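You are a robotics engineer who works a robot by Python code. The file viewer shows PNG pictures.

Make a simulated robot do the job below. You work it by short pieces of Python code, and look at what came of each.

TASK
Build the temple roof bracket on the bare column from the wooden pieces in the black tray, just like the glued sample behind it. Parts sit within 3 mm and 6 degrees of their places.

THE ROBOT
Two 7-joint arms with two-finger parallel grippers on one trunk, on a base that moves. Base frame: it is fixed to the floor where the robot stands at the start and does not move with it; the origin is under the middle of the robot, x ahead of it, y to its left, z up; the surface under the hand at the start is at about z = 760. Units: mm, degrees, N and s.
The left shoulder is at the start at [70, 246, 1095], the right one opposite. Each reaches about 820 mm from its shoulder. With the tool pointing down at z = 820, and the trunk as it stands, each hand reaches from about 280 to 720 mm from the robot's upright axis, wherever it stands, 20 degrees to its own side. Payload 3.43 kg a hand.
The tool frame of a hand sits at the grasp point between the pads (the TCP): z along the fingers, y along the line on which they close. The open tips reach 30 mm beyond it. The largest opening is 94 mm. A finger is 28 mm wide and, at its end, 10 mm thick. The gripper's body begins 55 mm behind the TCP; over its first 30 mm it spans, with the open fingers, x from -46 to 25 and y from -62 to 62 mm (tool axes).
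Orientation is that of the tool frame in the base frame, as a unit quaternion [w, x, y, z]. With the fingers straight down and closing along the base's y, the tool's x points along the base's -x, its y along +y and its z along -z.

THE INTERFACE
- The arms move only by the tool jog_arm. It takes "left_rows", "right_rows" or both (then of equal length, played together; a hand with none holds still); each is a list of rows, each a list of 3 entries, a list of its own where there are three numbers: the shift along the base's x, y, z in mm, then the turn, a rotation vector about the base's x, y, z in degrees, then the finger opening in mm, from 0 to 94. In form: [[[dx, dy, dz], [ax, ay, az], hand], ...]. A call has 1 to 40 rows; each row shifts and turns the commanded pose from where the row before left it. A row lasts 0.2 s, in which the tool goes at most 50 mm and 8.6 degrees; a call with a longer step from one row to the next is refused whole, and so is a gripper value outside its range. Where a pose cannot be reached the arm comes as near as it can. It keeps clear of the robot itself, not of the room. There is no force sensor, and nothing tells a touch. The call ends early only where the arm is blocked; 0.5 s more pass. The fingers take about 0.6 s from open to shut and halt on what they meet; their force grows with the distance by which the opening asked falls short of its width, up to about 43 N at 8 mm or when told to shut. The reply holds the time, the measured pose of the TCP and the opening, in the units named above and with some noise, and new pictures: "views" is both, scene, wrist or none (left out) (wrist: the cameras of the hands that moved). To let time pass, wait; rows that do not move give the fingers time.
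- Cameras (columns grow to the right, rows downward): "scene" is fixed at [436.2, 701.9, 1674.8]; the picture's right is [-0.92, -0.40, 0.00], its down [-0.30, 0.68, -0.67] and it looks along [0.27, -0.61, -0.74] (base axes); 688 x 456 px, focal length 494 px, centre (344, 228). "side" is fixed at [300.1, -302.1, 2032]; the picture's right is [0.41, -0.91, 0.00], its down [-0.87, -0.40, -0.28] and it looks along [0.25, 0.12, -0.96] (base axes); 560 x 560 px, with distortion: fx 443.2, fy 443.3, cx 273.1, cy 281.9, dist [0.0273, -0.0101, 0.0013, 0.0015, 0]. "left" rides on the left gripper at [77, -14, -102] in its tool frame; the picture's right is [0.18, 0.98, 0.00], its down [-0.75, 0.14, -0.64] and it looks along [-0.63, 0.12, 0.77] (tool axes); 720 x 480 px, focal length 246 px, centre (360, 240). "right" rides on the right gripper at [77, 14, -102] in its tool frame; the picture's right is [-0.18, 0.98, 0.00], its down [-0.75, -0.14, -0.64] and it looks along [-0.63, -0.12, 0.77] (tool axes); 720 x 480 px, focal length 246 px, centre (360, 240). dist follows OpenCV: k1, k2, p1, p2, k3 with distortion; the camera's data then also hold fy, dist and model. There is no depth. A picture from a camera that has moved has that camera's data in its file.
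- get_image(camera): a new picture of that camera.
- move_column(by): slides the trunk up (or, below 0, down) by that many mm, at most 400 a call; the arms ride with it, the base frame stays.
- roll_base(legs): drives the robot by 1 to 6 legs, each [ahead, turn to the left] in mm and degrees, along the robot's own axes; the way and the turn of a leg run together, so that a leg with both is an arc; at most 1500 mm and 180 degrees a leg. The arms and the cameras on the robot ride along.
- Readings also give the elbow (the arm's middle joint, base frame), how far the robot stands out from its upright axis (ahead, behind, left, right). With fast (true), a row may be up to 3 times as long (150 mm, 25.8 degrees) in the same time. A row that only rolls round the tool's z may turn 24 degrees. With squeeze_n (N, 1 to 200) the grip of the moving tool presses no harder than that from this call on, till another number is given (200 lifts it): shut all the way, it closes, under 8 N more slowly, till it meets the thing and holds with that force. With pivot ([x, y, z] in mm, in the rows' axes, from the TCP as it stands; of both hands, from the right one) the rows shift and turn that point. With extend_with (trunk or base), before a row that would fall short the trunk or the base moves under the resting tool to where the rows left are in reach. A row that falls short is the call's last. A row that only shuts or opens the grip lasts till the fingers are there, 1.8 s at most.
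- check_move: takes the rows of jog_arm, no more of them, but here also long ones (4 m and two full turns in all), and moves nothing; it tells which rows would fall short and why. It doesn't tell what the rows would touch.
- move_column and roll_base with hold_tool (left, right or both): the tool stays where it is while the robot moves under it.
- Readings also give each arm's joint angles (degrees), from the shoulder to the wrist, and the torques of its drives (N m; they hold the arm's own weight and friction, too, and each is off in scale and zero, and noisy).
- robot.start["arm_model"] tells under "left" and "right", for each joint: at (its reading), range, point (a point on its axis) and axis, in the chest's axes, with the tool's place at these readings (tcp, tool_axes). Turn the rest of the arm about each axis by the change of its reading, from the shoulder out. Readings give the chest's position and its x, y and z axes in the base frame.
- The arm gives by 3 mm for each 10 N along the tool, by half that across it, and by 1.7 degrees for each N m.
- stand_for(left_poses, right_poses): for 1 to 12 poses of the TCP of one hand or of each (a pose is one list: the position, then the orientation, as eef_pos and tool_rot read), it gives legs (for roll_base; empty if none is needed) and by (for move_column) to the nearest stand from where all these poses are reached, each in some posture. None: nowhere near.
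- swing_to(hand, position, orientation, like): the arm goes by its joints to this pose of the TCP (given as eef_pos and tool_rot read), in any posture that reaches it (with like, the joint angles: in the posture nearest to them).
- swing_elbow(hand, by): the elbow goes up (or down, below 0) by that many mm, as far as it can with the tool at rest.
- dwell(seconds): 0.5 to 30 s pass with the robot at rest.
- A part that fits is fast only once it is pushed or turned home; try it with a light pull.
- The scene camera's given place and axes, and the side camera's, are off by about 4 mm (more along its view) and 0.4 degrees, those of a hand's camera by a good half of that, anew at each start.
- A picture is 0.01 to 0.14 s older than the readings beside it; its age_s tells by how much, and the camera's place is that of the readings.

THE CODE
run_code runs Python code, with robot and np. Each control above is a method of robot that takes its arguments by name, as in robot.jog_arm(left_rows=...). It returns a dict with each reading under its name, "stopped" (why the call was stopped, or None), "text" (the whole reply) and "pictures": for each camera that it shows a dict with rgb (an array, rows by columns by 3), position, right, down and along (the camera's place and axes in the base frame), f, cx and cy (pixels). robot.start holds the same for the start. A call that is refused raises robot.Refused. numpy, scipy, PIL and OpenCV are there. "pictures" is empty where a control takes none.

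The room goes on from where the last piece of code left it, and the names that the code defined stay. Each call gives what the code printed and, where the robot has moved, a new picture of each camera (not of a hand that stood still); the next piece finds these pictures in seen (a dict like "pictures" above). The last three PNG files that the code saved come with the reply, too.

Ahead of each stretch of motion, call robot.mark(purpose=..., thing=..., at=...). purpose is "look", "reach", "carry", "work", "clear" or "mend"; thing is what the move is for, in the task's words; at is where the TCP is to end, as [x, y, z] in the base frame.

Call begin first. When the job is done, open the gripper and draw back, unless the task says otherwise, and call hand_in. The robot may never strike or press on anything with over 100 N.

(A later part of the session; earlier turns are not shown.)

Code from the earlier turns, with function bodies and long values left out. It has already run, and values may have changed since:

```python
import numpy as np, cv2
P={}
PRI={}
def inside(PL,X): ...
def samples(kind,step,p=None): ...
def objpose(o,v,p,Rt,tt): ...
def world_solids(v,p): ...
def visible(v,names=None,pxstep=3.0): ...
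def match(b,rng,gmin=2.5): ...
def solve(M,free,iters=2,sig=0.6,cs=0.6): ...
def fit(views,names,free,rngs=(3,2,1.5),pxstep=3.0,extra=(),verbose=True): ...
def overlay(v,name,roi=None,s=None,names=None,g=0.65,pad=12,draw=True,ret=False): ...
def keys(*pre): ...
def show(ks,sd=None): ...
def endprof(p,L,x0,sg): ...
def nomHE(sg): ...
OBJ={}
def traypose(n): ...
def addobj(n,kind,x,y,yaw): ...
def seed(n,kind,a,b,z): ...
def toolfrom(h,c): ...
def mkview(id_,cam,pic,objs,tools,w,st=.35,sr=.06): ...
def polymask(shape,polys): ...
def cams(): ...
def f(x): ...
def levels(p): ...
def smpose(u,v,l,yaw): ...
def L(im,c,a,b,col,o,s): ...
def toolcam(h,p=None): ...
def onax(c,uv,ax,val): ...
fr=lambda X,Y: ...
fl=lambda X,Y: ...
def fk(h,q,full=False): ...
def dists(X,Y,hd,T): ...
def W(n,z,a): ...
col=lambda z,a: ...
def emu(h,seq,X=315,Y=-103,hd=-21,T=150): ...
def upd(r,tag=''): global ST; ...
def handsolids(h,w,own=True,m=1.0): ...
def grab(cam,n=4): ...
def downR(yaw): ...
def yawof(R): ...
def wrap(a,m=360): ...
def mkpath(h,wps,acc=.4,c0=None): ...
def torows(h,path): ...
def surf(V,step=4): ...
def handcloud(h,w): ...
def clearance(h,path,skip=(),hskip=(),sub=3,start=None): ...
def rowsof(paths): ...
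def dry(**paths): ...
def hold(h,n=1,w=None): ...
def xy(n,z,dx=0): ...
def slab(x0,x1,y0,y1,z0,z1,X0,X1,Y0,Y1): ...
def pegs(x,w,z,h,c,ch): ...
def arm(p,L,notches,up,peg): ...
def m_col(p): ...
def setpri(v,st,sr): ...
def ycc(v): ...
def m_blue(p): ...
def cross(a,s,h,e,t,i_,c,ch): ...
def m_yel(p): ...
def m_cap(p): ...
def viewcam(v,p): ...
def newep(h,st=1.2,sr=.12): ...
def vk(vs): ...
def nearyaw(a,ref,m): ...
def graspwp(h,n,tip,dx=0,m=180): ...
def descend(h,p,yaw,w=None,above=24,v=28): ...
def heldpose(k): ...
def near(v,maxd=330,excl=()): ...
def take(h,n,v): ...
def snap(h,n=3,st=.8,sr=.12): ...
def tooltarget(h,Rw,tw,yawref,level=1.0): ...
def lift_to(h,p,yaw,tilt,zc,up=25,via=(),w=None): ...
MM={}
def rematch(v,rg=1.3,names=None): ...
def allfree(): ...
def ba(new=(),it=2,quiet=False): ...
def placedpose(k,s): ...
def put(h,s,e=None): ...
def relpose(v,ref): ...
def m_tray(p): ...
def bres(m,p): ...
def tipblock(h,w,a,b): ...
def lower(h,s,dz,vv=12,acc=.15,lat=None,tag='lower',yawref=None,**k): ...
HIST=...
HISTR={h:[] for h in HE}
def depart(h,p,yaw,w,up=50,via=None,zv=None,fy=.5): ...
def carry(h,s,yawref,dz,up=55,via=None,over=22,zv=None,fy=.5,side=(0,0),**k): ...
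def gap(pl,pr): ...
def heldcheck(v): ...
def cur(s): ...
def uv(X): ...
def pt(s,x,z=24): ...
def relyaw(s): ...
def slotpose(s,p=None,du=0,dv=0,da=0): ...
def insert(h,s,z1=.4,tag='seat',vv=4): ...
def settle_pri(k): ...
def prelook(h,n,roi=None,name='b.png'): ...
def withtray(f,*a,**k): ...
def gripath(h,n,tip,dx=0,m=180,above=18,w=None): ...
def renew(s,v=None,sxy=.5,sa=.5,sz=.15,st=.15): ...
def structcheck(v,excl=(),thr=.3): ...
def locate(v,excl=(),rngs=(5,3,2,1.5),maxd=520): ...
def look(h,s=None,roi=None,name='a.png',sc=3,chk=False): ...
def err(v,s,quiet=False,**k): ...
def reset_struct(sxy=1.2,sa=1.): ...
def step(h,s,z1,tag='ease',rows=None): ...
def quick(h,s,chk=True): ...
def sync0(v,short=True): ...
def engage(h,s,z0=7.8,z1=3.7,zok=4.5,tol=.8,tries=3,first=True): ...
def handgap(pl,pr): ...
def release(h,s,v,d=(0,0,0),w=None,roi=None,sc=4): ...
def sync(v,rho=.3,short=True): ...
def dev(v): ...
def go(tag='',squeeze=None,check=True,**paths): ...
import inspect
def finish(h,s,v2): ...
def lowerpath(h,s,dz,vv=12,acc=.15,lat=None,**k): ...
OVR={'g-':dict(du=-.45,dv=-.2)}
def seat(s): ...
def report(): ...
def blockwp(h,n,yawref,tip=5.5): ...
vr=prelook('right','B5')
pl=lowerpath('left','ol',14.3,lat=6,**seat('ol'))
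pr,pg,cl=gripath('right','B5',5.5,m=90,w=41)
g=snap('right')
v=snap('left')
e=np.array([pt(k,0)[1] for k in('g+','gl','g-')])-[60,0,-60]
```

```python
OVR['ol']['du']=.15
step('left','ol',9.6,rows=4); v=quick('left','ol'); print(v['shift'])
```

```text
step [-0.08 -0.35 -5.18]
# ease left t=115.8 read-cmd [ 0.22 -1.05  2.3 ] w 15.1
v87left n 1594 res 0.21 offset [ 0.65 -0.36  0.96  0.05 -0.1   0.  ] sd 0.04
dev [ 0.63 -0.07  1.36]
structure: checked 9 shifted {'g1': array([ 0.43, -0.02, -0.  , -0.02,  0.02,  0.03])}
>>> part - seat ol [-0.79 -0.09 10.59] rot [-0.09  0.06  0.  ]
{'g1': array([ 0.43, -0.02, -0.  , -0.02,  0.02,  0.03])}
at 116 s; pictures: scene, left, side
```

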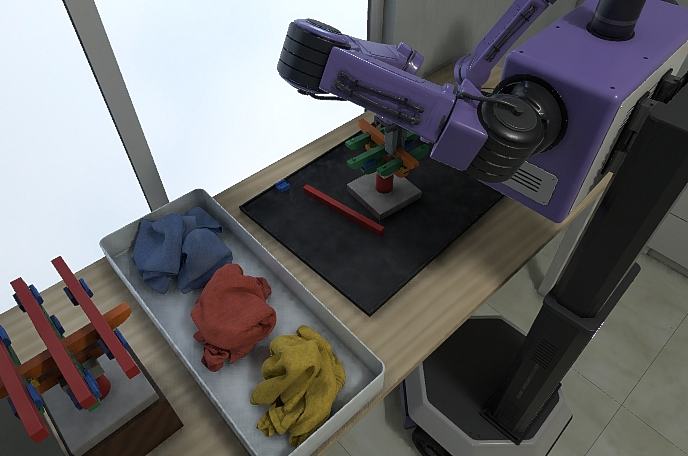

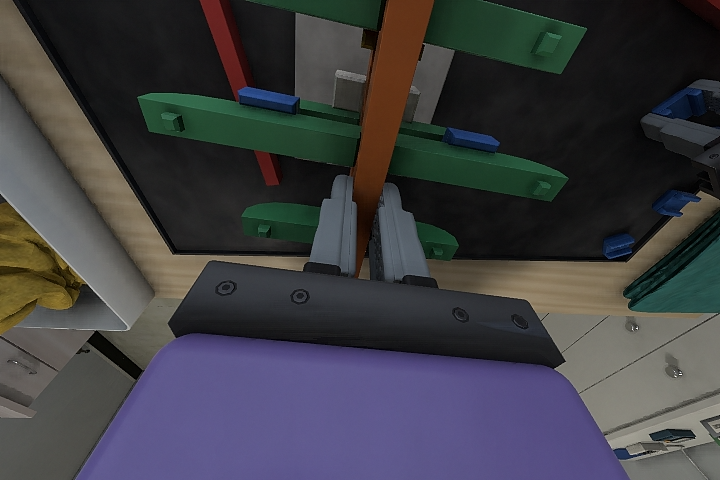

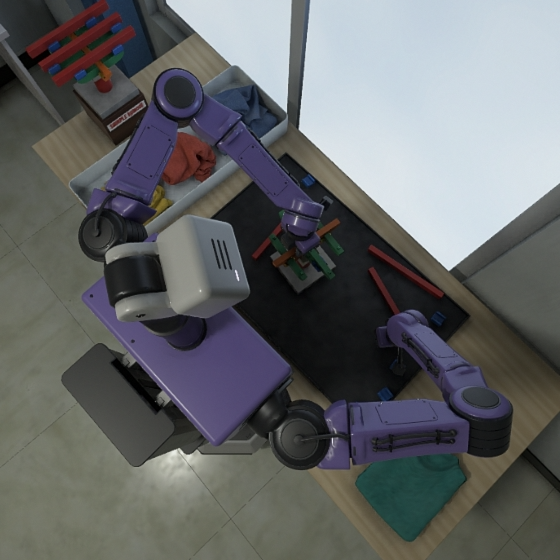

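```python
sync(v,.45)
step('left','ol',5.2,rows=4); v=quick('left','ol'); print(v['shift'])
```

```text
step [-0.36  0.31 -4.68]
# ease left t=117.0 read-cmd [ 0.32 -1.45  0.4 ] w 15.1
v88left n 1596 res 0.22 offset [-0.48 -0.37 -0.3   0.11 -0.02  0.07] sd 0.04
dev [-0.25 -0.41  0.25]
structure: checked 9 shifted {'g1': array([-0.53, -0.08,  0.  ,  0.  , -0.02,  0.05]), 'g+': array([-0.23, -0.22,  0.01, -0.08,  0.11, -0.59])}
>>> part - seat ol [0.25 0.45 4.88] rot [-0.11 -0.04  0.07]
{'g1': array([-0.53, -0.08,  0.  ,  0.  , -0.02,  0.05]), 'g+': array([-0.23, -0.22,  0.01, -0.08,  0.11, -0.59])}
at 117 s; pictures: scene, left, side
```

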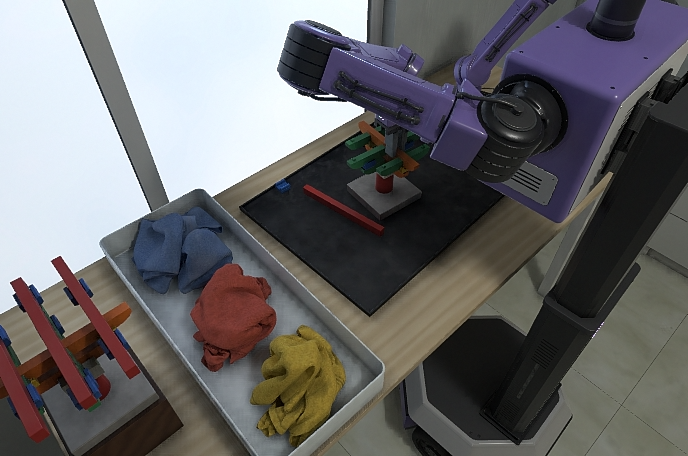

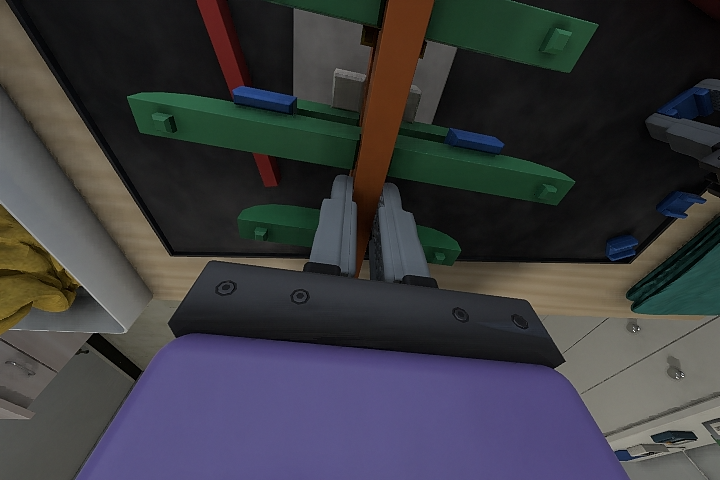

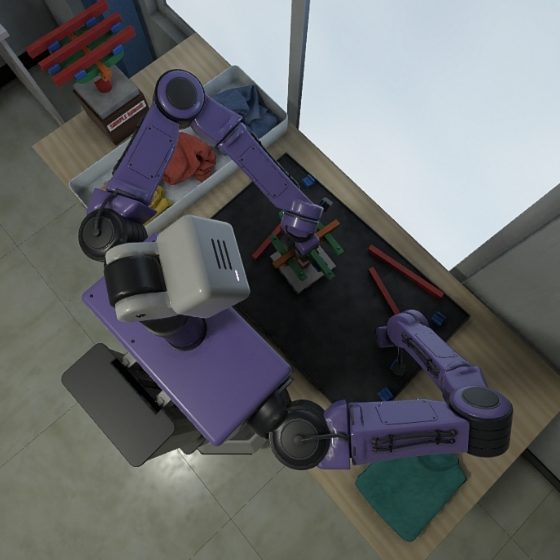

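```python
sync(v,.35)
step('left','ol',0.5,rows=3); v=quick('left','ol'); print(v['shift']); heldcheck(v)
```

```text
step [ 0.31  0.11 -4.26]
# ease left t=117.9 read-cmd [-0.28 -0.15  2.4 ] w 15.1
v89left n 1612 res 0.25 offset [-0.42 -0.27  0.69  0.19  0.05  0.06] sd 0.04
dev [-0.52 -0.41  0.76]
structure: checked 9 shifted {'gl': array([-0.03, -0.  , -0.1 , -0.47,  0.03, -0.04]), 'g+': array([-0.3 , -0.5 , -0.06, -0.02,  0.06, -0.75])}
>>> part - seat ol [0.34 0.32 1.11] rot [-0.14 -0.14  0.06]
{'gl': array([-0.03, -0.  , -0.1 , -0.47,  0.03, -0.04]), 'g+': array([-0.3 , -0.5 , -0.06, -0.02,  0.06, -0.75])}
held change [0.06 0.02 0.03 0.17 0.04 0.02] sd [0.17 0.08 0.39 0.18 0.68 0.12]
at 118 s; pictures: scene, left, side
```

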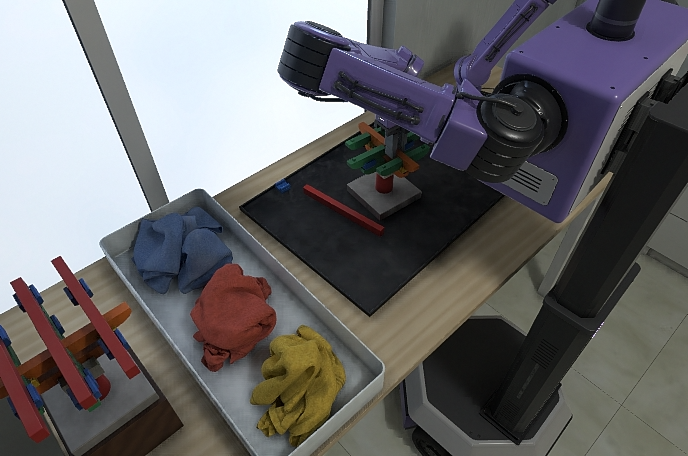

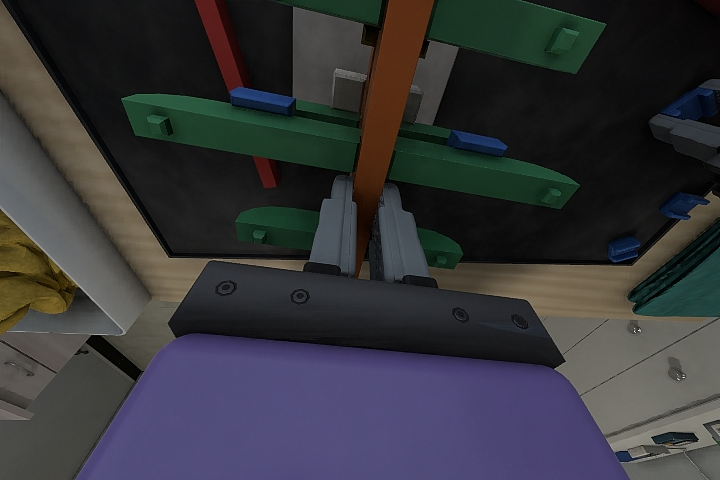

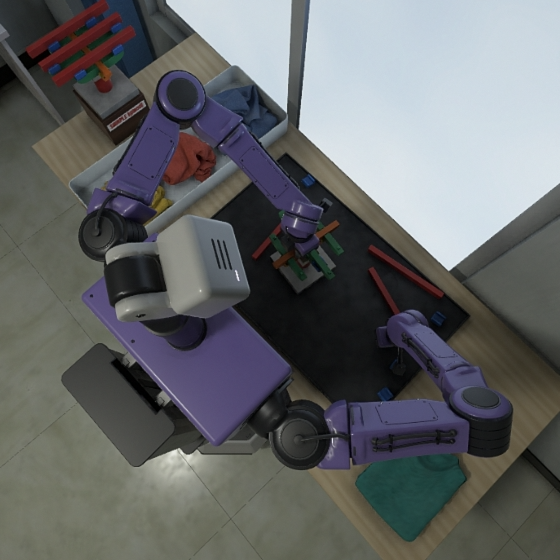

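```python
try: v=release('left','ol',v,d=(0,0,-.7))
except RuntimeError as e: print(e)
report()
```

```text
# open left t=118.8 read-cmd [-0.98 -0.05  1.7 ] w 24.9
v90left n 1657 res 0.27 offset [-0.43 -0.13  0.13  0.16  0.08  0.12] sd 0.04
v90left n 201 of 246 med 0.15 | 
FREE FIT [ 0.13 -0.15 -0.96 -0.56 -0.31 -0.39]
structure: checked 9 shifted {'g1': array([-0.35, -0.14, -0.  , -0.  ,  0.01,  0.09]), 'g+': array([-0.28, -0.19,  0.09, -0.14,  0.22, -0.46])}
PLACED ol [ 0.19 -0.08 -0.07 -0.02 -0.02 -0.46]
cap  du,dv [-0.18 -0.38] z,a,b [-0.04 -0.01 -0.12] yaw -0.21
g1   du,dv [ 0.2 -0.6] z,a,b [-0.06 -0.2   0.01] yaw 0.10
o1   du,dv [ 0.03 -0.76] z,a,b [-0.02  0.28  0.01] yaw -0.48
b1+  du,dv [ 0.35 -1.06] z,a,b [0.   0.08 0.2 ] yaw -0.33
b1-  du,dv [-0.46 -0.26] z,a,b [-0.14 -0.16 -0.06] yaw -0.32
y+   du,dv [ 0.9 -0.1] z,a,b [ 0.04 -0.03 -0.01] yaw 0.01
y-   du,dv [-0.53 -0.27] z,a,b [0.01 0.07 0.03] yaw -0.40
gl   du,dv [ 0.02 -0.25] z,a,b [-0.07 -0.57  0.03] yaw -0.41
g+   du,dv [0.57 0.19] z,a,b [-0.01 -0.35  0.01] yaw -0.44
g-   du,dv [-0.41 -0.21] z,a,b [-0.06  0.06 -0.17] yaw -0.23
ol   du,dv [0.07 0.18] z,a,b [-0.07 -0.02 -0.02] yaw -0.46
at 119 s; pictures: scene, left, side
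```

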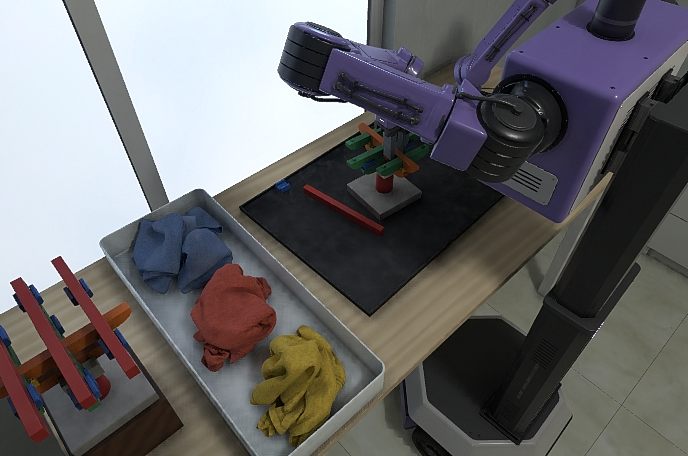

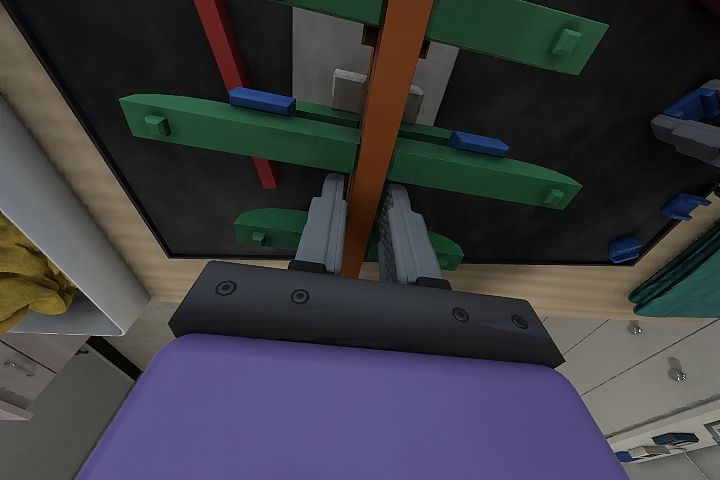

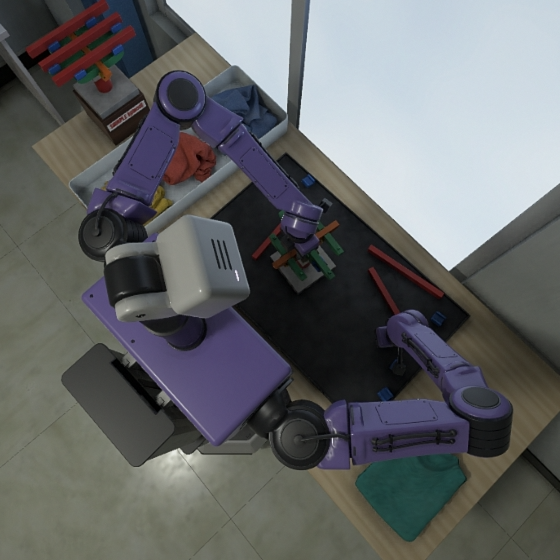

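```python
pb,yb=blockwp('left','B2',150)
pl=depart('left',pb+[0,0,36],yb,41,up=48,via=(860,-140),zv=995)
print(len(pl),pb,yb,withtray(clearance,'left',pl))
print(seat('b++'))
pr,p=carry('right','b++',60,24,up=90,over=22,via=(625,-330),zv=1005,**seat('b++'))
print(len(pr),p,withtray(clearance,'right',pr)); print([ (np.round(a['p']).astype(int).tolist()) for a in pr])
print(handgap(pl,pr)); print(robot.check_move(**rowsof(dict(left=pl,right=pr)))['text'])
```

```text
12 [ 974.   -111.91  800.19] 153.5409560571864 [(5.4, 1, 'hand', '@ol'), (6.3, 0, 'hand', '@gl'), (7.1, 0, 'hand', '@y+'), (10.0, 0, 'hand', '@g+'), (16.0, 6, 'hand', '@g-'), (19.4, 11, 'hand', 'B2'), (20.9, 0, 'hand', '@b1+')]
{'du': np.float64(0.7670856186989254), 'dv': np.float64(-0.27423257341358465), 'da': np.float64(-0.31046786894749373)}
16 [ 699.45 -119.29  966.14] [(14.1, 0, 'hand', 'B6'), (14.9, 0, 'part', 'B6'), (17.8, 15, 'part', '@g+'), (24.2, 15, 'hand', '@g+')]
[[600, -508, 807], [600, -508, 828], [600, -508, 857], [600, -503, 887], [605, -473, 913], [610, -436, 937], [615, -400, 960], [622, -362, 980], [631, -323, 995], [643, -282, 1004], [656, -241, 1008], [671, -200, 1009], [685, -160, 1011], [696, -129, 1011], [699, -119, 997], [699, -119, 990]]
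[220, 220, 231, 249, 252, 255, 256, 252, 248, 242, 227, 204, 178, 161, 157, 157]
every row is in reach
at 119 s; pictures: scene, side
```

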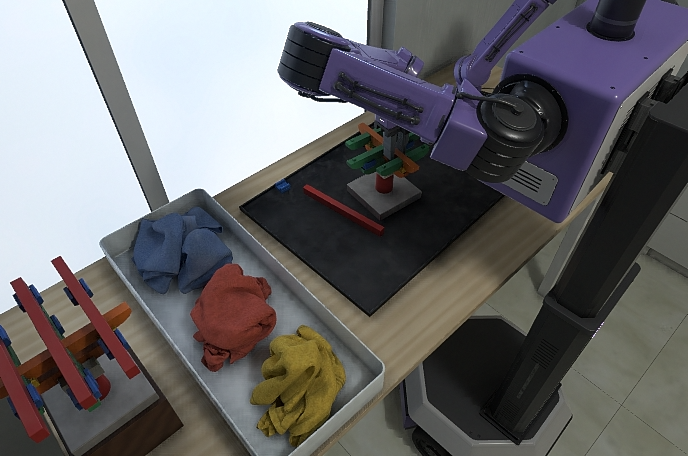

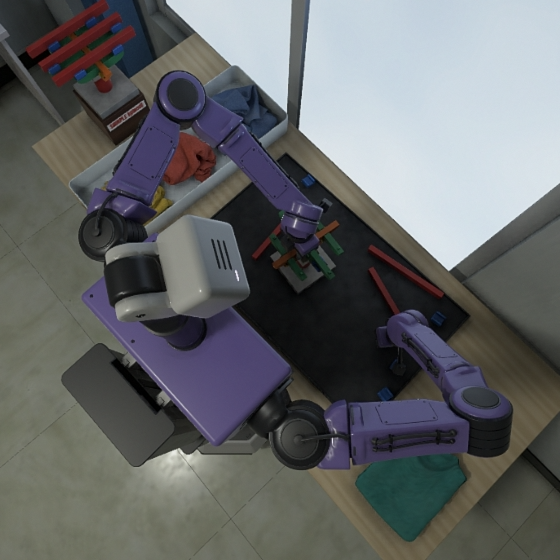

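```python
pl=depart('left',pb+[0,0,36],yb,41,up=55,via=(865,-140),zv=1005); print(withtray(clearance,'left',pl))
robot.mark(purpose='carry',thing='blue block',at=np.round(p).tolist())
r=go('carry',left=pl,right=pr)
vl=prelook('left','B2'); sync(vl,0,short=False)
v=look('right','b++',(130,0,530,290),chk=True); sync(v,0,short=False)
```

```text
[(5.5, 1, 'hand', '@ol'), (6.3, 0, 'hand', '@gl'), (7.0, 0, 'hand', '@y+'), (10.0, 0, 'hand', '@g+'), (19.4, 12, 'hand', 'B2'), (20.4, 6, 'hand', '@g-'), (20.7, 0, 'hand', '@b1+')]
# carry left t=122.4 read-cmd [ 0.9  -0.49  2.31] w 41.0 q [82, 20, 58, 47, 90, 70, -1]
# carry right t=122.4 read-cmd [-1.35 -1.41  1.96] w 29.6 q [112, -9, 62, 92, -46, -71, 27]
v91left n 99 res 0.19 offset [-0.08 -0.78  0.03 -0.08 -0.16 -0.06] sd 0.49
B2 moved by [-0.19 -0.34  0.06] resid 0.23 found 0.98
v92right n 1530 res 0.25 offset [-0.98  0.16  1.1   0.12  0.09  0.1 ] sd 0.06
held change [-0.   -0.12  0.22 -0.12 -0.13  0.1 ] sd [0.28 0.13 0.37 0.35 0.64 0.26]
structure: checked 10 shifted {'o1': array([-0.03, -0.33,  0.  ,  0.03, -0.01, -0.56]), 'g-': array([ 0.07, -0.04,  0.05, -0.51, -0.01, -0.02]), 'ol': array([ 0.23,  0.15,  0.03,  0.46, -0.01, -0.02])}
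seat {'du': 0.67, 'dv': -0.4, 'da': -0.33}
>>> part - seat b++ [-0.15  1.01 24.93] rot [ 0.06 -0.12  0.15]
at 122 s; pictures: scene, right, left, side, a.png
```

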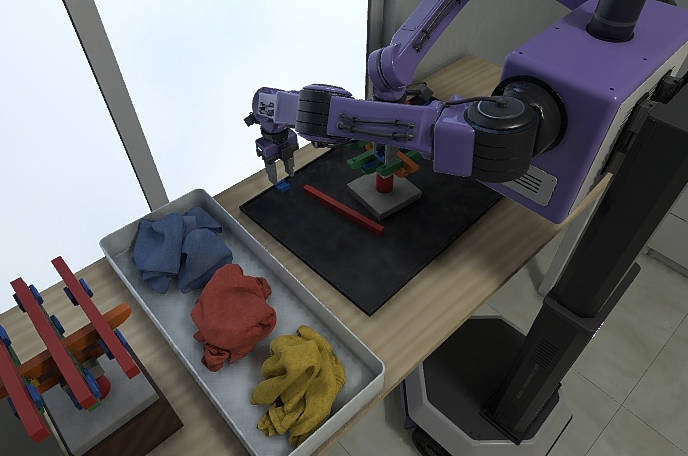

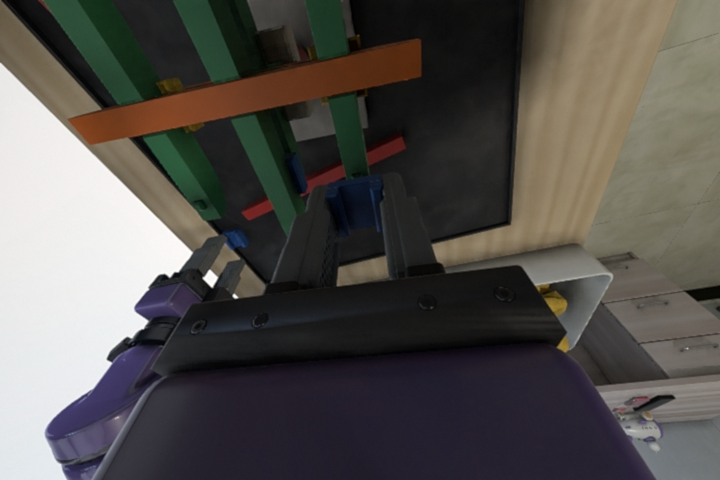

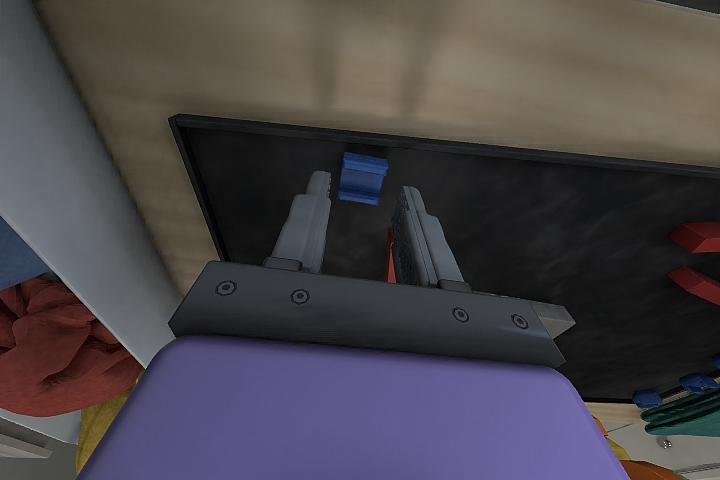

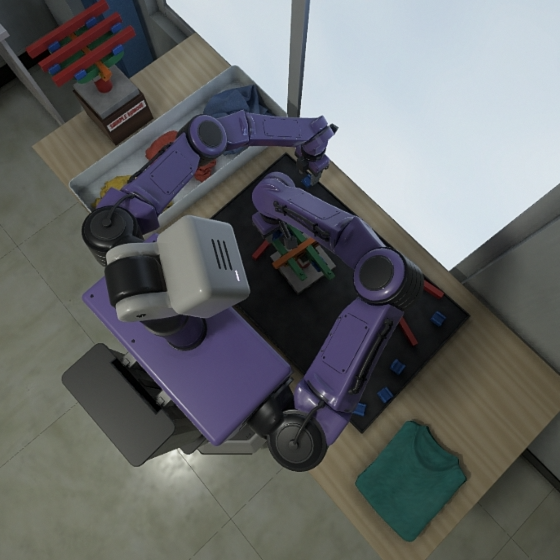

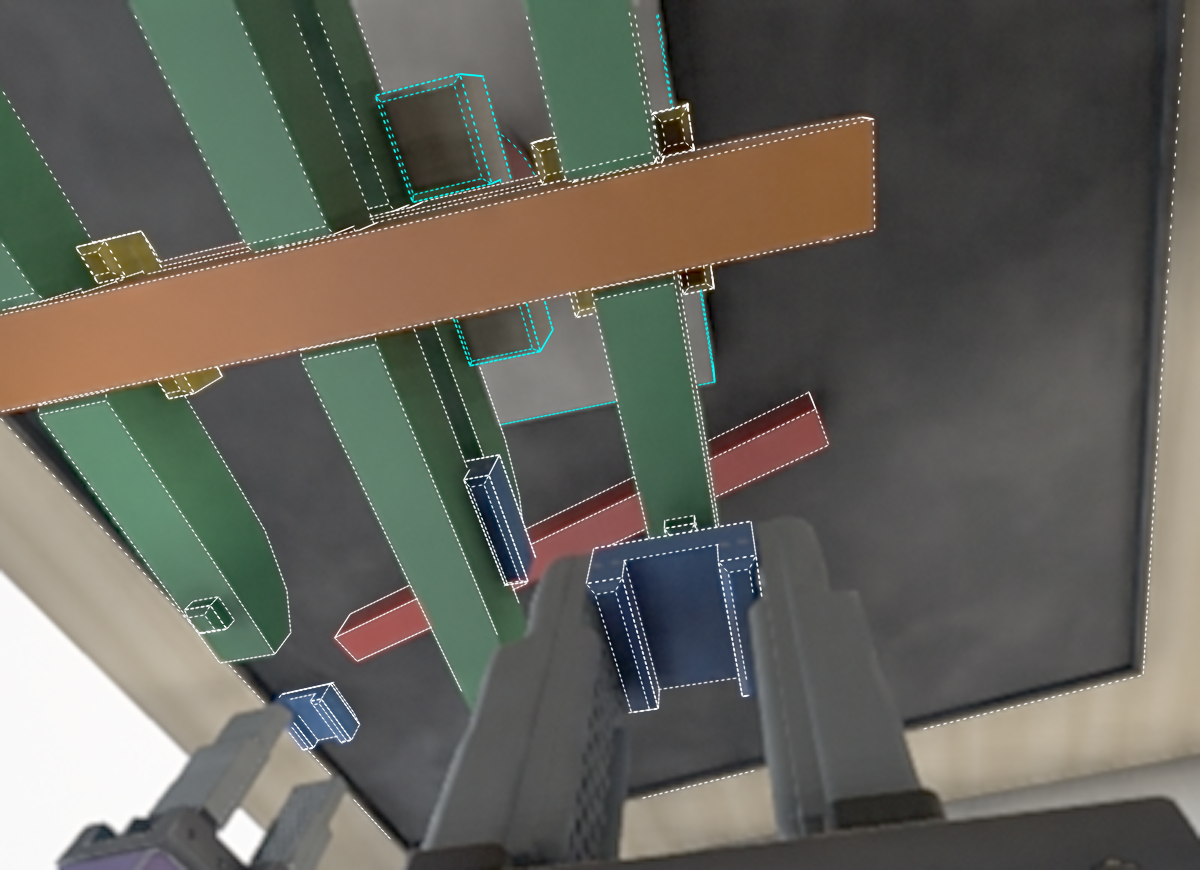

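```python
def tippedq(sh): return any(abs(d[2])>.4 or abs(d[4])>.45 or abs(d[3])>.9 or np.abs(d[:2]).max()>.9 for d in sh.values())
def engage2(h,s,other=None,z0=7.8,z1=3.6,zok=4.5,tol=.85,tries=3,squeeze=None):
    pa={h:lowerpath(h,s,z0,**seat(s))}
    if other: pa[other[0]]=other[2]+[other[2][-1]]
    go('lower',squeeze=squeeze,**pa)
    if other:
        g=snap(other[0]); take(other[0],other[1],g); ba([g],quiet=True); sync(g,0)
    v=quick(h,s,chk=False); sync(v,.4)
    if np.abs(v['serr'][0][:2]).max()>1.5:
        step(h,s,z0-.8,rows=1); v=quick(h,s,chk=False); sync(v,.4)
    for i in range(tries):
        step(h,s,z1,rows=3 if i==0 else 1); v=quick(h,s); e=v['serr'][0]
        if tippedq(v['shift']): print('STRUCTURE MOVED'); return v,False
        if e[2]<zok and np.abs(e[:2]).max()<tol: return v,True
        sync(v,.4)
    return v,False
pl,pg,cl=gripath('left','B2',5.8,m=90,w=41)
assert min([c[0] for c in cl if c[3] not in('B2',)]+[99])>4
v,ok=engage2('right','b++',other=('left','B2',pl),squeeze=20); print(ok)
if ok: v=release('right','b++',v)
```

```text
grip clearance [(3.4, 2, 'hand', 'B2'), (5.7, 3, 'hand', 'TRAY')]
# lower right t=124.8 read-cmd [-0.33 -0.7   2.08] w 29.6
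# lower left t=124.8 read-cmd [ 0.41 -1.53 -0.49] w 29.4
v93left n 53 res 0.29 offset [-1.02  0.32 -0.92 -0.2  -0.12  0.26] sd 1.11
as it lay, in tool frame [ 0.94 -0.24 34.88] yaw -0.2601627468613401
v93left n 173 of 241 med 0.47 | 
hB2.x=1.69(0.17)  hB2.y=-0.61(0.14)  hB2.z=35.22(0.22)  hB2.a=-0.12(0.35)  hB2.b=0.27(0.21)  hB2.c=-89.62(0.31)
v94right n 1499 res 0.21 offset [-0.3  -0.04  1.13  0.16 -0.05  0.14] sd 0.05
dev [-0.3  -0.04  1.13]
>>> part - seat b++ [-0.08  0.27  8.91] rot [ 0.02 -0.17  0.15]
step [ 0.16  0.04 -4.65]
# ease right t=125.8 read-cmd [-0.35 -1.59  1.66] w 29.6
v95right n 1487 res 0.20 offset [ 0.02 -0.01  0.88  0.15 -0.08  0.15] sd 0.05
dev [-0.08  0.    1.32]
structure: checked 10 shifted {'o1': array([-0.15, -0.35,  0.  ,  0.05, -0.01, -0.55])}
>>> part - seat b++ [ 0.11 -0.02  4.48] rot [ 0.   -0.17  0.15]
True
# open right t=126.5 read-cmd [-0.25 -1.49  1.36] w 40.5
v96right n 1454 res 0.21 offset [ 0.06  0.02  0.63  0.18 -0.09  0.06] sd 0.05
v96right n 433 of 495 med 0.19 | 
FREE FIT [ 1.46 -0.3  -0.89 -0.08  0.77 -0.49]
structure: checked 10 shifted {'o1': array([-0.18, -0.3 ,  0.  ,  0.06, -0.01, -0.54])}
PLACED b++ [ 1.17 -0.26 -0.04  0.01  0.01 -0.42]
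at 127 s; pictures: scene, right, left, side
```

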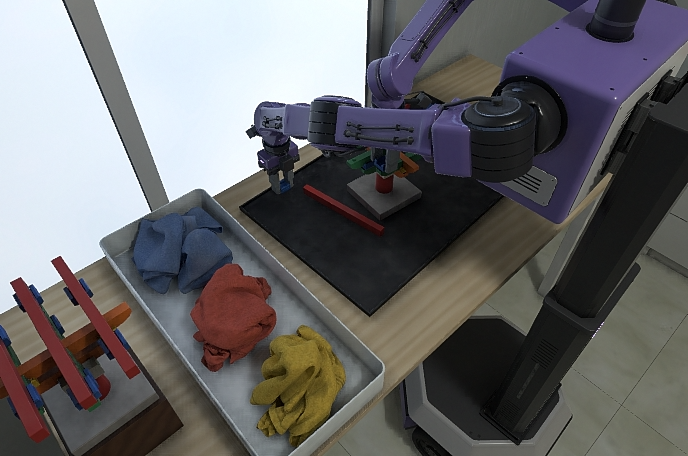

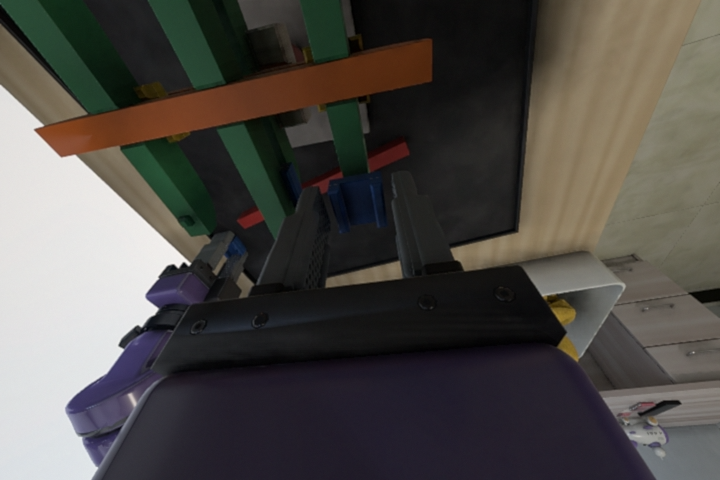

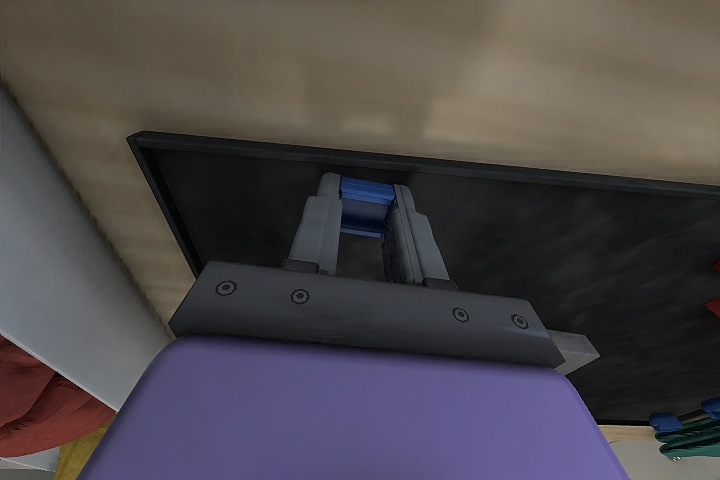

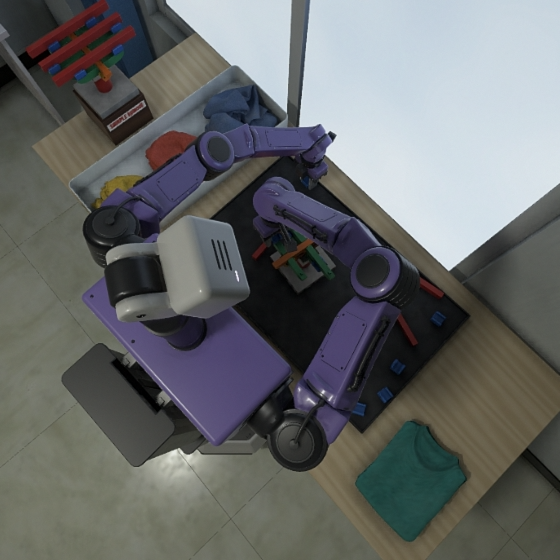

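```python
g=snap('left'); locate(g); ks=keys('hB2.'); PRI['hB2.z']=(35.3,1.); PRI['hB2.y']=(0,.25); PRI['hB2.a']=(0,.3); PRI['hB2.b']=(0,.3); P['hB2.y']=0
sd,M_=fit([g],['hB2'],ks,rngs=(4,3,2,1.5)); show(ks,sd); overlay(g,'a.png',(310,150,420,260),8,g=.55)
pb,yb=blockwp('right','B4',70)
pr=depart('right',pb+[0,0,36],yb,41,up=42,via=(700,-380),zv=1010)
print(len(pr),pb,yb,withtray(clearance,'right',pr)); print([ (np.round(a['p']).astype(int).tolist()) for a in pr])
```

```text
v97left n 53 res 0.32 offset [-0.84  0.14 -0.81 -0.15 -0.08  0.19] sd 1.11
v97left n 186 of 238 med 0.26 | 
hB2.x=2.09(0.31)  hB2.y=-0.49(0.13)  hB2.z=35.11(0.39)  hB2.a=0.14(0.27)  hB2.b=-0.29(0.26)  hB2.c=-89.53(0.30)
17 [ 722.19 -619.95  800.23] 74.89327593869929 [(3.1, 0, 'hand', '@b++'), (12.8, 0, 'hand', '@g+'), (19.3, 16, 'hand', 'B4'), (21.3, 0, 'hand', '@gl'), (23.9, 16, 'hand', 'R3')]
[[700, -119, 976], [700, -120, 996], [700, -145, 1011], [700, -188, 1011], [700, -230, 1011], [700, -273, 1011], [700, -316, 1009], [701, -358, 1002], [703, -399, 990], [705, -437, 971], [709, -473, 948], [712, -509, 924], [715, -544, 901], [718, -580, 877], [721, -608, 858], [722, -620, 843], [722, -620, 836]]
at 127 s; pictures: a.png
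```

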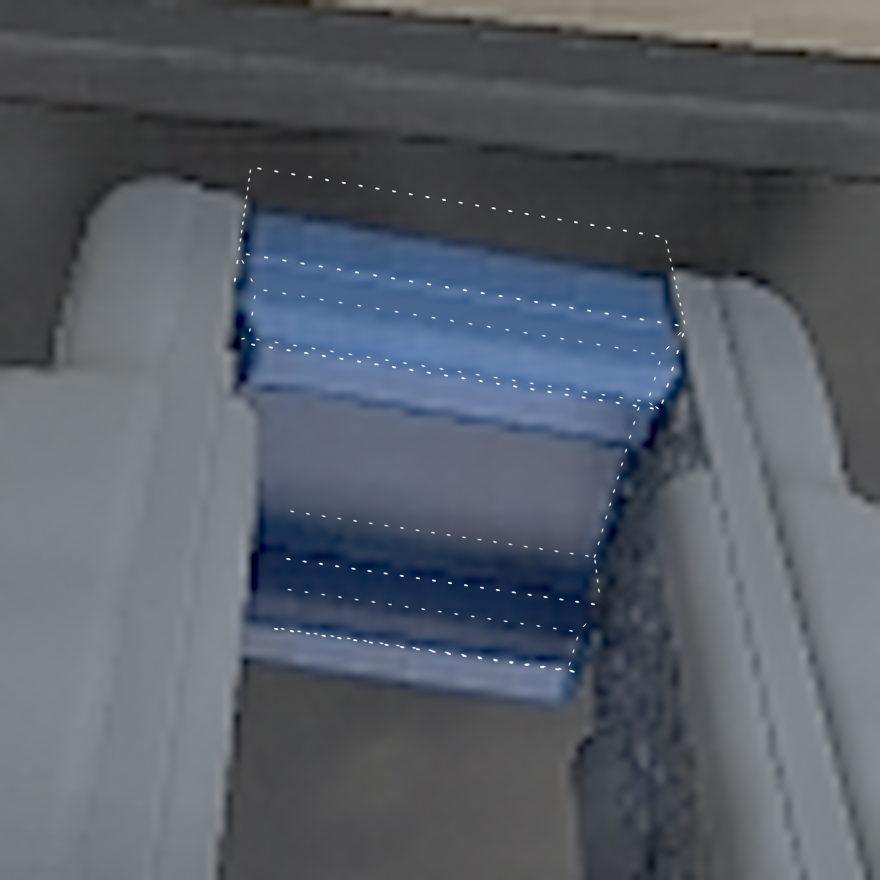

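```python
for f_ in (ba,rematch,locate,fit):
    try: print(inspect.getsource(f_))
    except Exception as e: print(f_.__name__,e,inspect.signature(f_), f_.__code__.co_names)
P['hB2.x']=-1.3; PRI['hB2.x']=(-1.3,1.5); P['hB2.y']=0; P['hB2.c']=-90; P['hB2.z']=35.3; P['hB2.a']=0; P['hB2.b']=0
sd,M_=fit([g],['hB2'],ks,rngs=(3,2,1.5)); show(ks,sd); overlay(g,'a.png',(310,150,420,260),6,g=.55)
```

```text
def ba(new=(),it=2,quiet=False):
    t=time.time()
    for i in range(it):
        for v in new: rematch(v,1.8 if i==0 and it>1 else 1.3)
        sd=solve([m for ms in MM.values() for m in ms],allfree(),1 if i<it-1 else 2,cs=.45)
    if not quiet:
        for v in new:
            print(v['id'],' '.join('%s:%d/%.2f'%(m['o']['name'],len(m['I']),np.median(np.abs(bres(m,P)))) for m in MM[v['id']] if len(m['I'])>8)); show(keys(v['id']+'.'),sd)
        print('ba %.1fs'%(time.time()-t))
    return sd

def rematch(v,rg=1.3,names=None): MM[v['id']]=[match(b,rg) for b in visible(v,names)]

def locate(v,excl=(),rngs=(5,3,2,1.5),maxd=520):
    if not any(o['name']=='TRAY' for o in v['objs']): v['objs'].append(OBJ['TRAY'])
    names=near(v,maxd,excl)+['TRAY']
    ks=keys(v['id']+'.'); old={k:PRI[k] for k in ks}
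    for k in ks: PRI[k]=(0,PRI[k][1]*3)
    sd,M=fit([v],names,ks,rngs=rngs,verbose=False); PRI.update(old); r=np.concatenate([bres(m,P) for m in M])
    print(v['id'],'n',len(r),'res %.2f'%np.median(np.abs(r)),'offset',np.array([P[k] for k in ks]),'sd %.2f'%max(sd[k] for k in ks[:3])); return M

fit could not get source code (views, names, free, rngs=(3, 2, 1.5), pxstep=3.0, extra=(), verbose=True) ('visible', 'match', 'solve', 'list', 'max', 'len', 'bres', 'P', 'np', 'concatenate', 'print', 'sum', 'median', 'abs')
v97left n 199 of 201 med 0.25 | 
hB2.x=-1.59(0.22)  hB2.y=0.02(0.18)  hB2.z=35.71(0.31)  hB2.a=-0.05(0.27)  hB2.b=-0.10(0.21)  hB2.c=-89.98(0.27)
at 127 s; pictures: a.png
```

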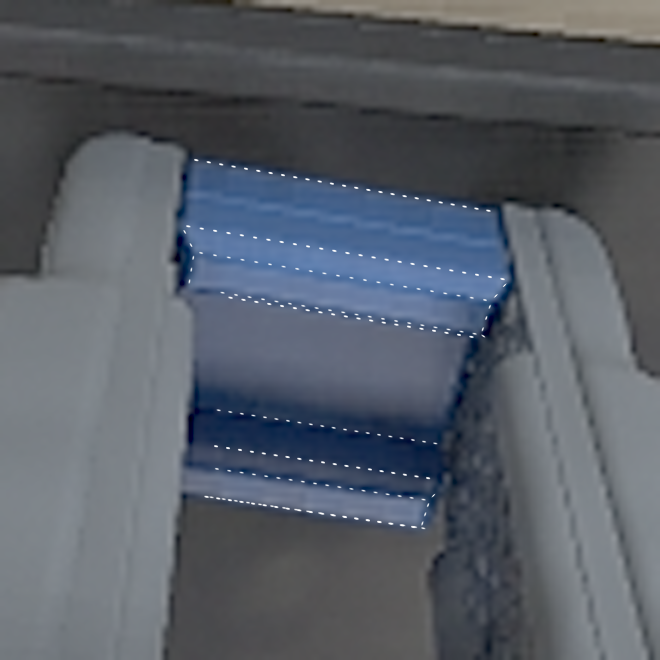

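```python
MM.pop('v93left',None); HIST['left'].pop(); HISTR['left'].pop()
PRI['hB2.z']=(35.6,.4); ba([g],quiet=True); show(ks)  if False else print(np.round([P[k] for k in ks],2))
robot.mark(purpose='reach',thing='blue block',at=np.round(pb).tolist())
r=go('reach',right=pr)
vr=prelook('right','B4'); sync(vr,0,short=False)
pr,pg,cl=gripath('right','B4',5.5,m=90,w=41)
```

```text
[ -1.52   0.01  35.66  -0.05  -0.07 -89.97]
# reach right t=130.4 read-cmd [-4.09  0.45  3.27] w 40.8 q [86, 42, 56, 68, -60, -64, -55]
v98right n 165 res 0.19 offset [ 2.11 -3.11 -0.33  0.45  0.63 -0.3 ] sd 0.48
B4 moved by [ 0.42 -0.25  0.26] resid 0.28 found 0.43
Traceback (most recent call last):
  File "code111", line 5, in <module>
    vr=prelook('right','B4'); sync(vr,0,short=False)
  File "code49", line 13, in prelook
    overlay(v,name,(150,0,570,290),3,g=.55); raise RuntimeError('piece not as mapped')
                                             ^^^^^^^^^^^^^^^^^^^^^^^^^^^^^^^^^^^^^^^^^
RuntimeError: piece not as mapped
at 130 s; pictures: scene, right, side, b.png
```

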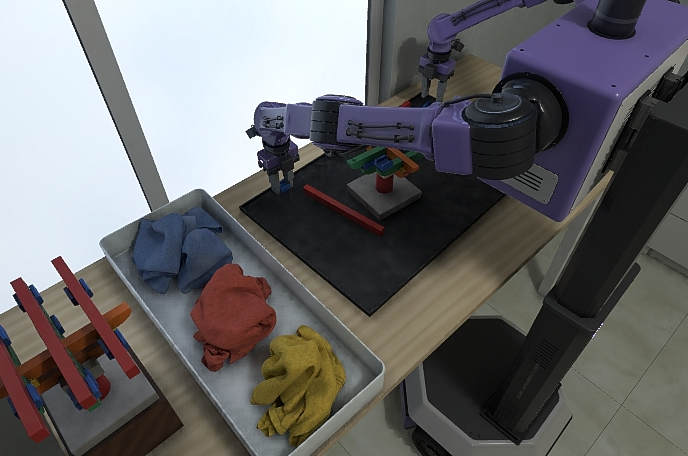

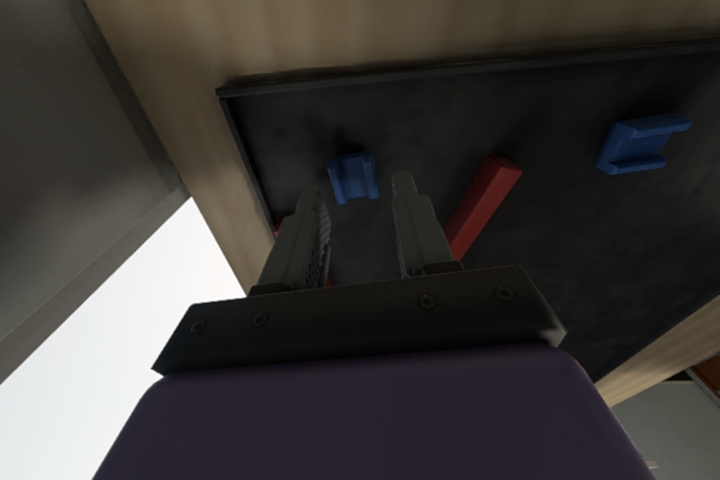

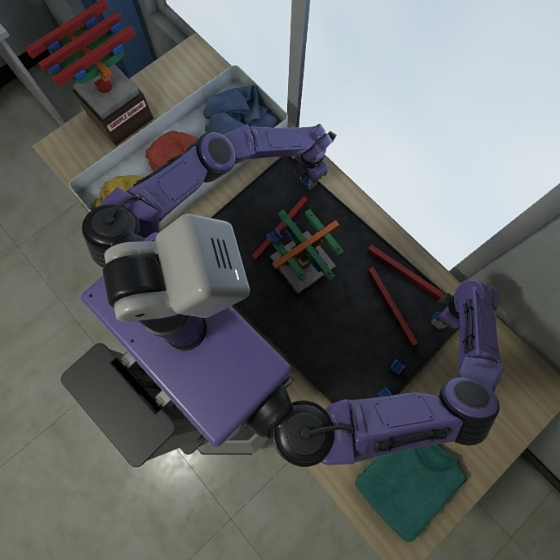

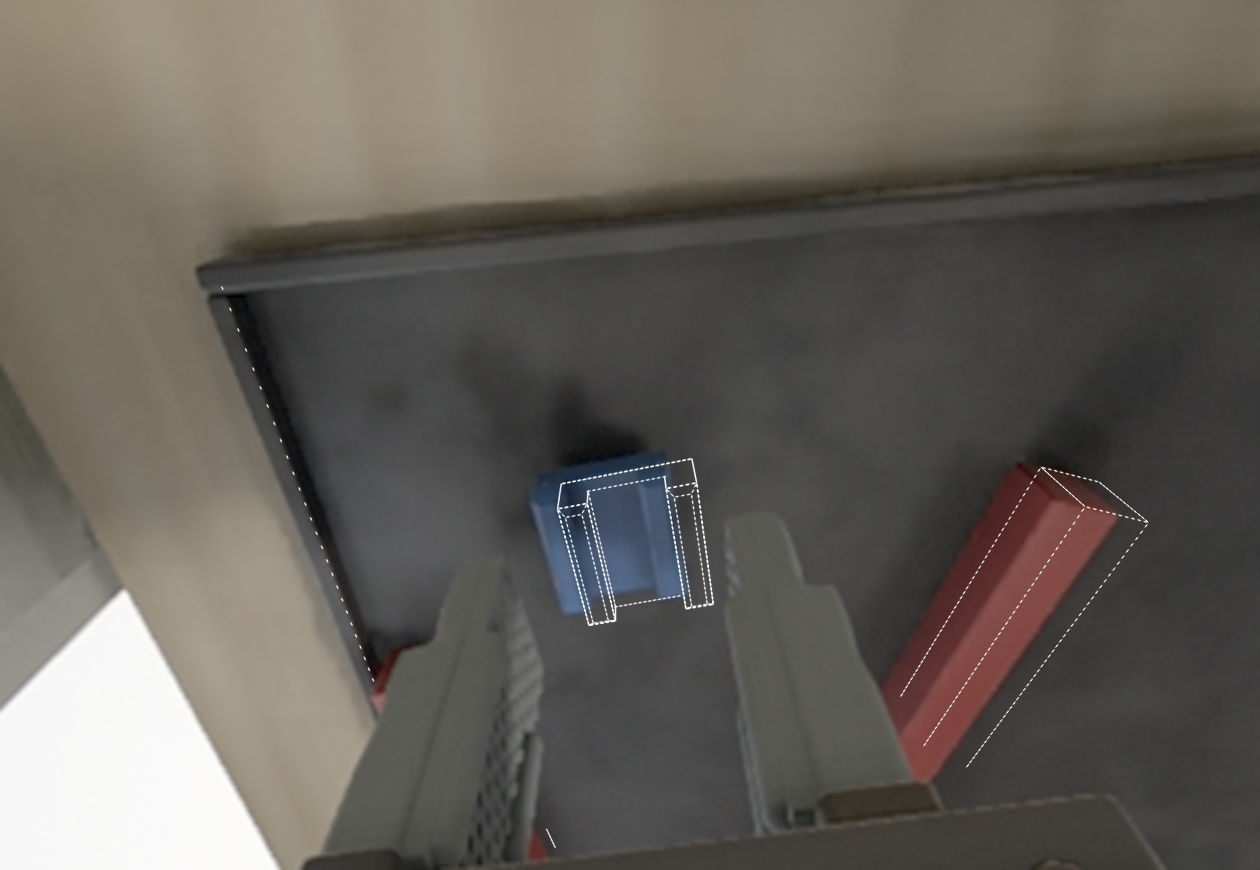

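```python
def locate2(v,excl=(),span=4,maxd=520):
    if not any(o['name']=='TRAY' for o in v['objs']): v['objs'].append(OBJ['TRAY'])
    ks=keys(v['id']+'.'); names=near(v,maxd,excl)+['TRAY']; old={k:PRI[k] for k in ks}; res=[]
    for k in ks: PRI[k]=(0,old[k][1]*3)
    for dx in(0,-span,span):
        for dy in(0,-span,span):
            for k in ks: P[k]=0.
            P[ks[0]]=dx; P[ks[1]]=dy
            sd,M=fit([v],names,ks,rngs=(4,2.5,1.5),verbose=False); r=np.concatenate([bres(m,P) for m in M]); res.append((int((np.abs(r)<.6).sum()),[P[k] for k in ks],max(sd[k] for k in ks[:3])))
    res.sort(key=lambda a:-a[0]); PRI.update(old)
    for k,a in zip(ks,res[0][1]): P[k]=a
    print(v['id'],'inliers',[a[0] for a in res],'offset',np.array(res[0][1]),'sd %.2f'%res[0][2])
def prelook(h,n,roi=None,name='b.png'):
    v=snap(h); locate2(v); ks=[n+'.x',n+'.y',n+'.yaw']; p0=np.array([P[k] for k in ks])
    sd,M_=fit([v],[n],ks,rngs=(4,2.5,1.5),verbose=False); d=np.array([P[k] for k in ks])-p0
    r=np.concatenate([bres(m,P) for m in M_]); frac=len(r)/sum(m['n0'] for m in M_); print(n,'moved by',d,'resid %.2f'%np.median(np.abs(r)),'found %.2f'%frac)
    if roi: overlay(v,name,roi,3,g=.55)
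    if np.abs(d[:2]).max()>1.5 or abs(d[2])>2.5 or np.median(np.abs(r))>.45 or frac<.5:
        for k,a in zip(ks,p0): P[k]=a
        overlay(v,name,(150,0,570,290),3,g=.55); raise RuntimeError('piece not as mapped')
    ba([v],quiet=True); print('dev',dev(v)); return v
vr=prelook('right','B4',roi=(200,60,720,290))
```

```text
v99right inliers [481, 396, 383, 283, 189, 174, 164, 158, 115] offset [-3.62  0.86  2.49  0.07  0.02 -0.31] sd 0.15
B4 moved by [-0.2   0.03 -0.2 ] resid 0.20 found 0.83
dev [-3.3   0.98  2.34]
at 130 s; pictures: b.png
```

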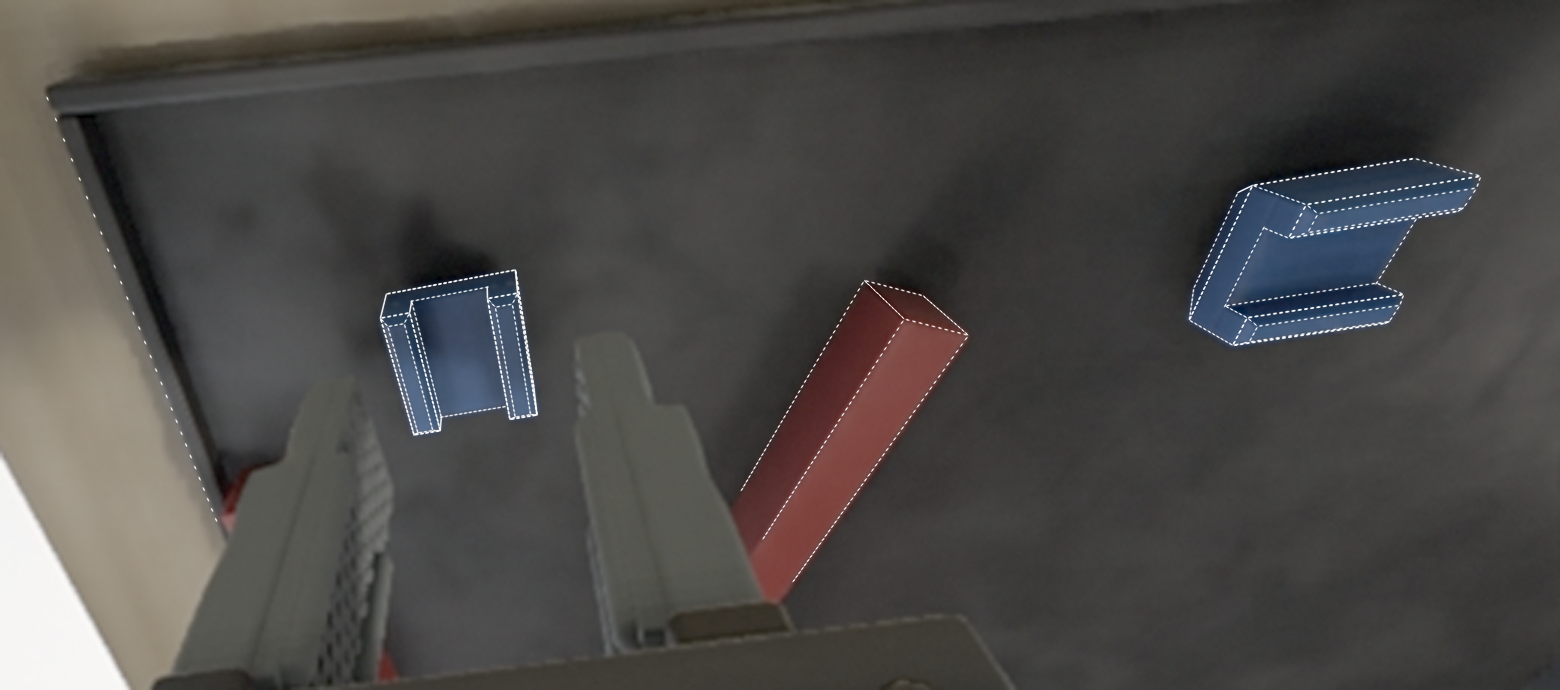

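```python
sync(vr,.3,short=False)
pr,pg,cl=gripath('right','B4',5.6,m=90,w=45)
r=go('grip',squeeze=18,right=pr)
def take2(h,n):
    g=snap(h); locate2(g,excl=[n],span=2.5); take(h,n,g); k='h'+n; M_=[match(b,1.5) for b in visible(g,[k])]
    fr_=sum(len(m['I']) for m in M_)/sum(m['n0'] for m in M_); r=np.median(np.abs(np.concatenate([bres(m,P) for m in M_])))
    print('held found %.2f res %.2f'%(fr_,r))
    if fr_<.8 or r>.35: overlay(g,'a.png',(300,130,430,260),6,g=.55); globals()['gbad']=g; print('CHECK HELD FIT'); return g
    ba([g],quiet=True); sync(g,0); return g
g=take2('right','B4')
pr,p=carry('right','b+-',60,24,up=90,over=22,via=(770,-390),zv=1005,**seat('b+-'))
print(len(pr),p,withtray(clearance,'right',pr),min(handgap(hold('left',1),pr)))
```

```text
grip clearance [(4.4, 3, 'hand', 'B4'), (17.2, 2, 'hand', 'R3')]
# grip right t=132.6 read-cmd [ 0.97 -3.31 -0.04] w 29.6
v100right inliers [210, 202, 197, 194, 155, 120, 117, 110, 87] offset [-0.05 -1.94 -0.66  0.22 -0.13  0.04] sd 0.20
v100right n 250 res 0.25 offset [-0.04 -1.92 -0.67  0.22 -0.13  0.04] sd 0.20
as it lay, in tool frame [-1.71  0.5  34.94] yaw -0.04309172752746804
v100right n 199 of 239 med 0.19 | 
hB4.x=-1.30(0.16)  hB4.y=0.06(0.13)  hB4.z=34.99(0.22)  hB4.a=0.17(0.33)  hB4.b=0.27(0.24)  hB4.c=-0.08(0.27)
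held found 0.83 res 0.19
17 [ 802.05 -181.43  965.57] [(17.8, 16, 'part', '@g-'), (23.8, 0, 'hand', 'R3'), (23.8, 16, 'hand', '@g-')] 74
at 133 s; pictures: scene, right, side
```

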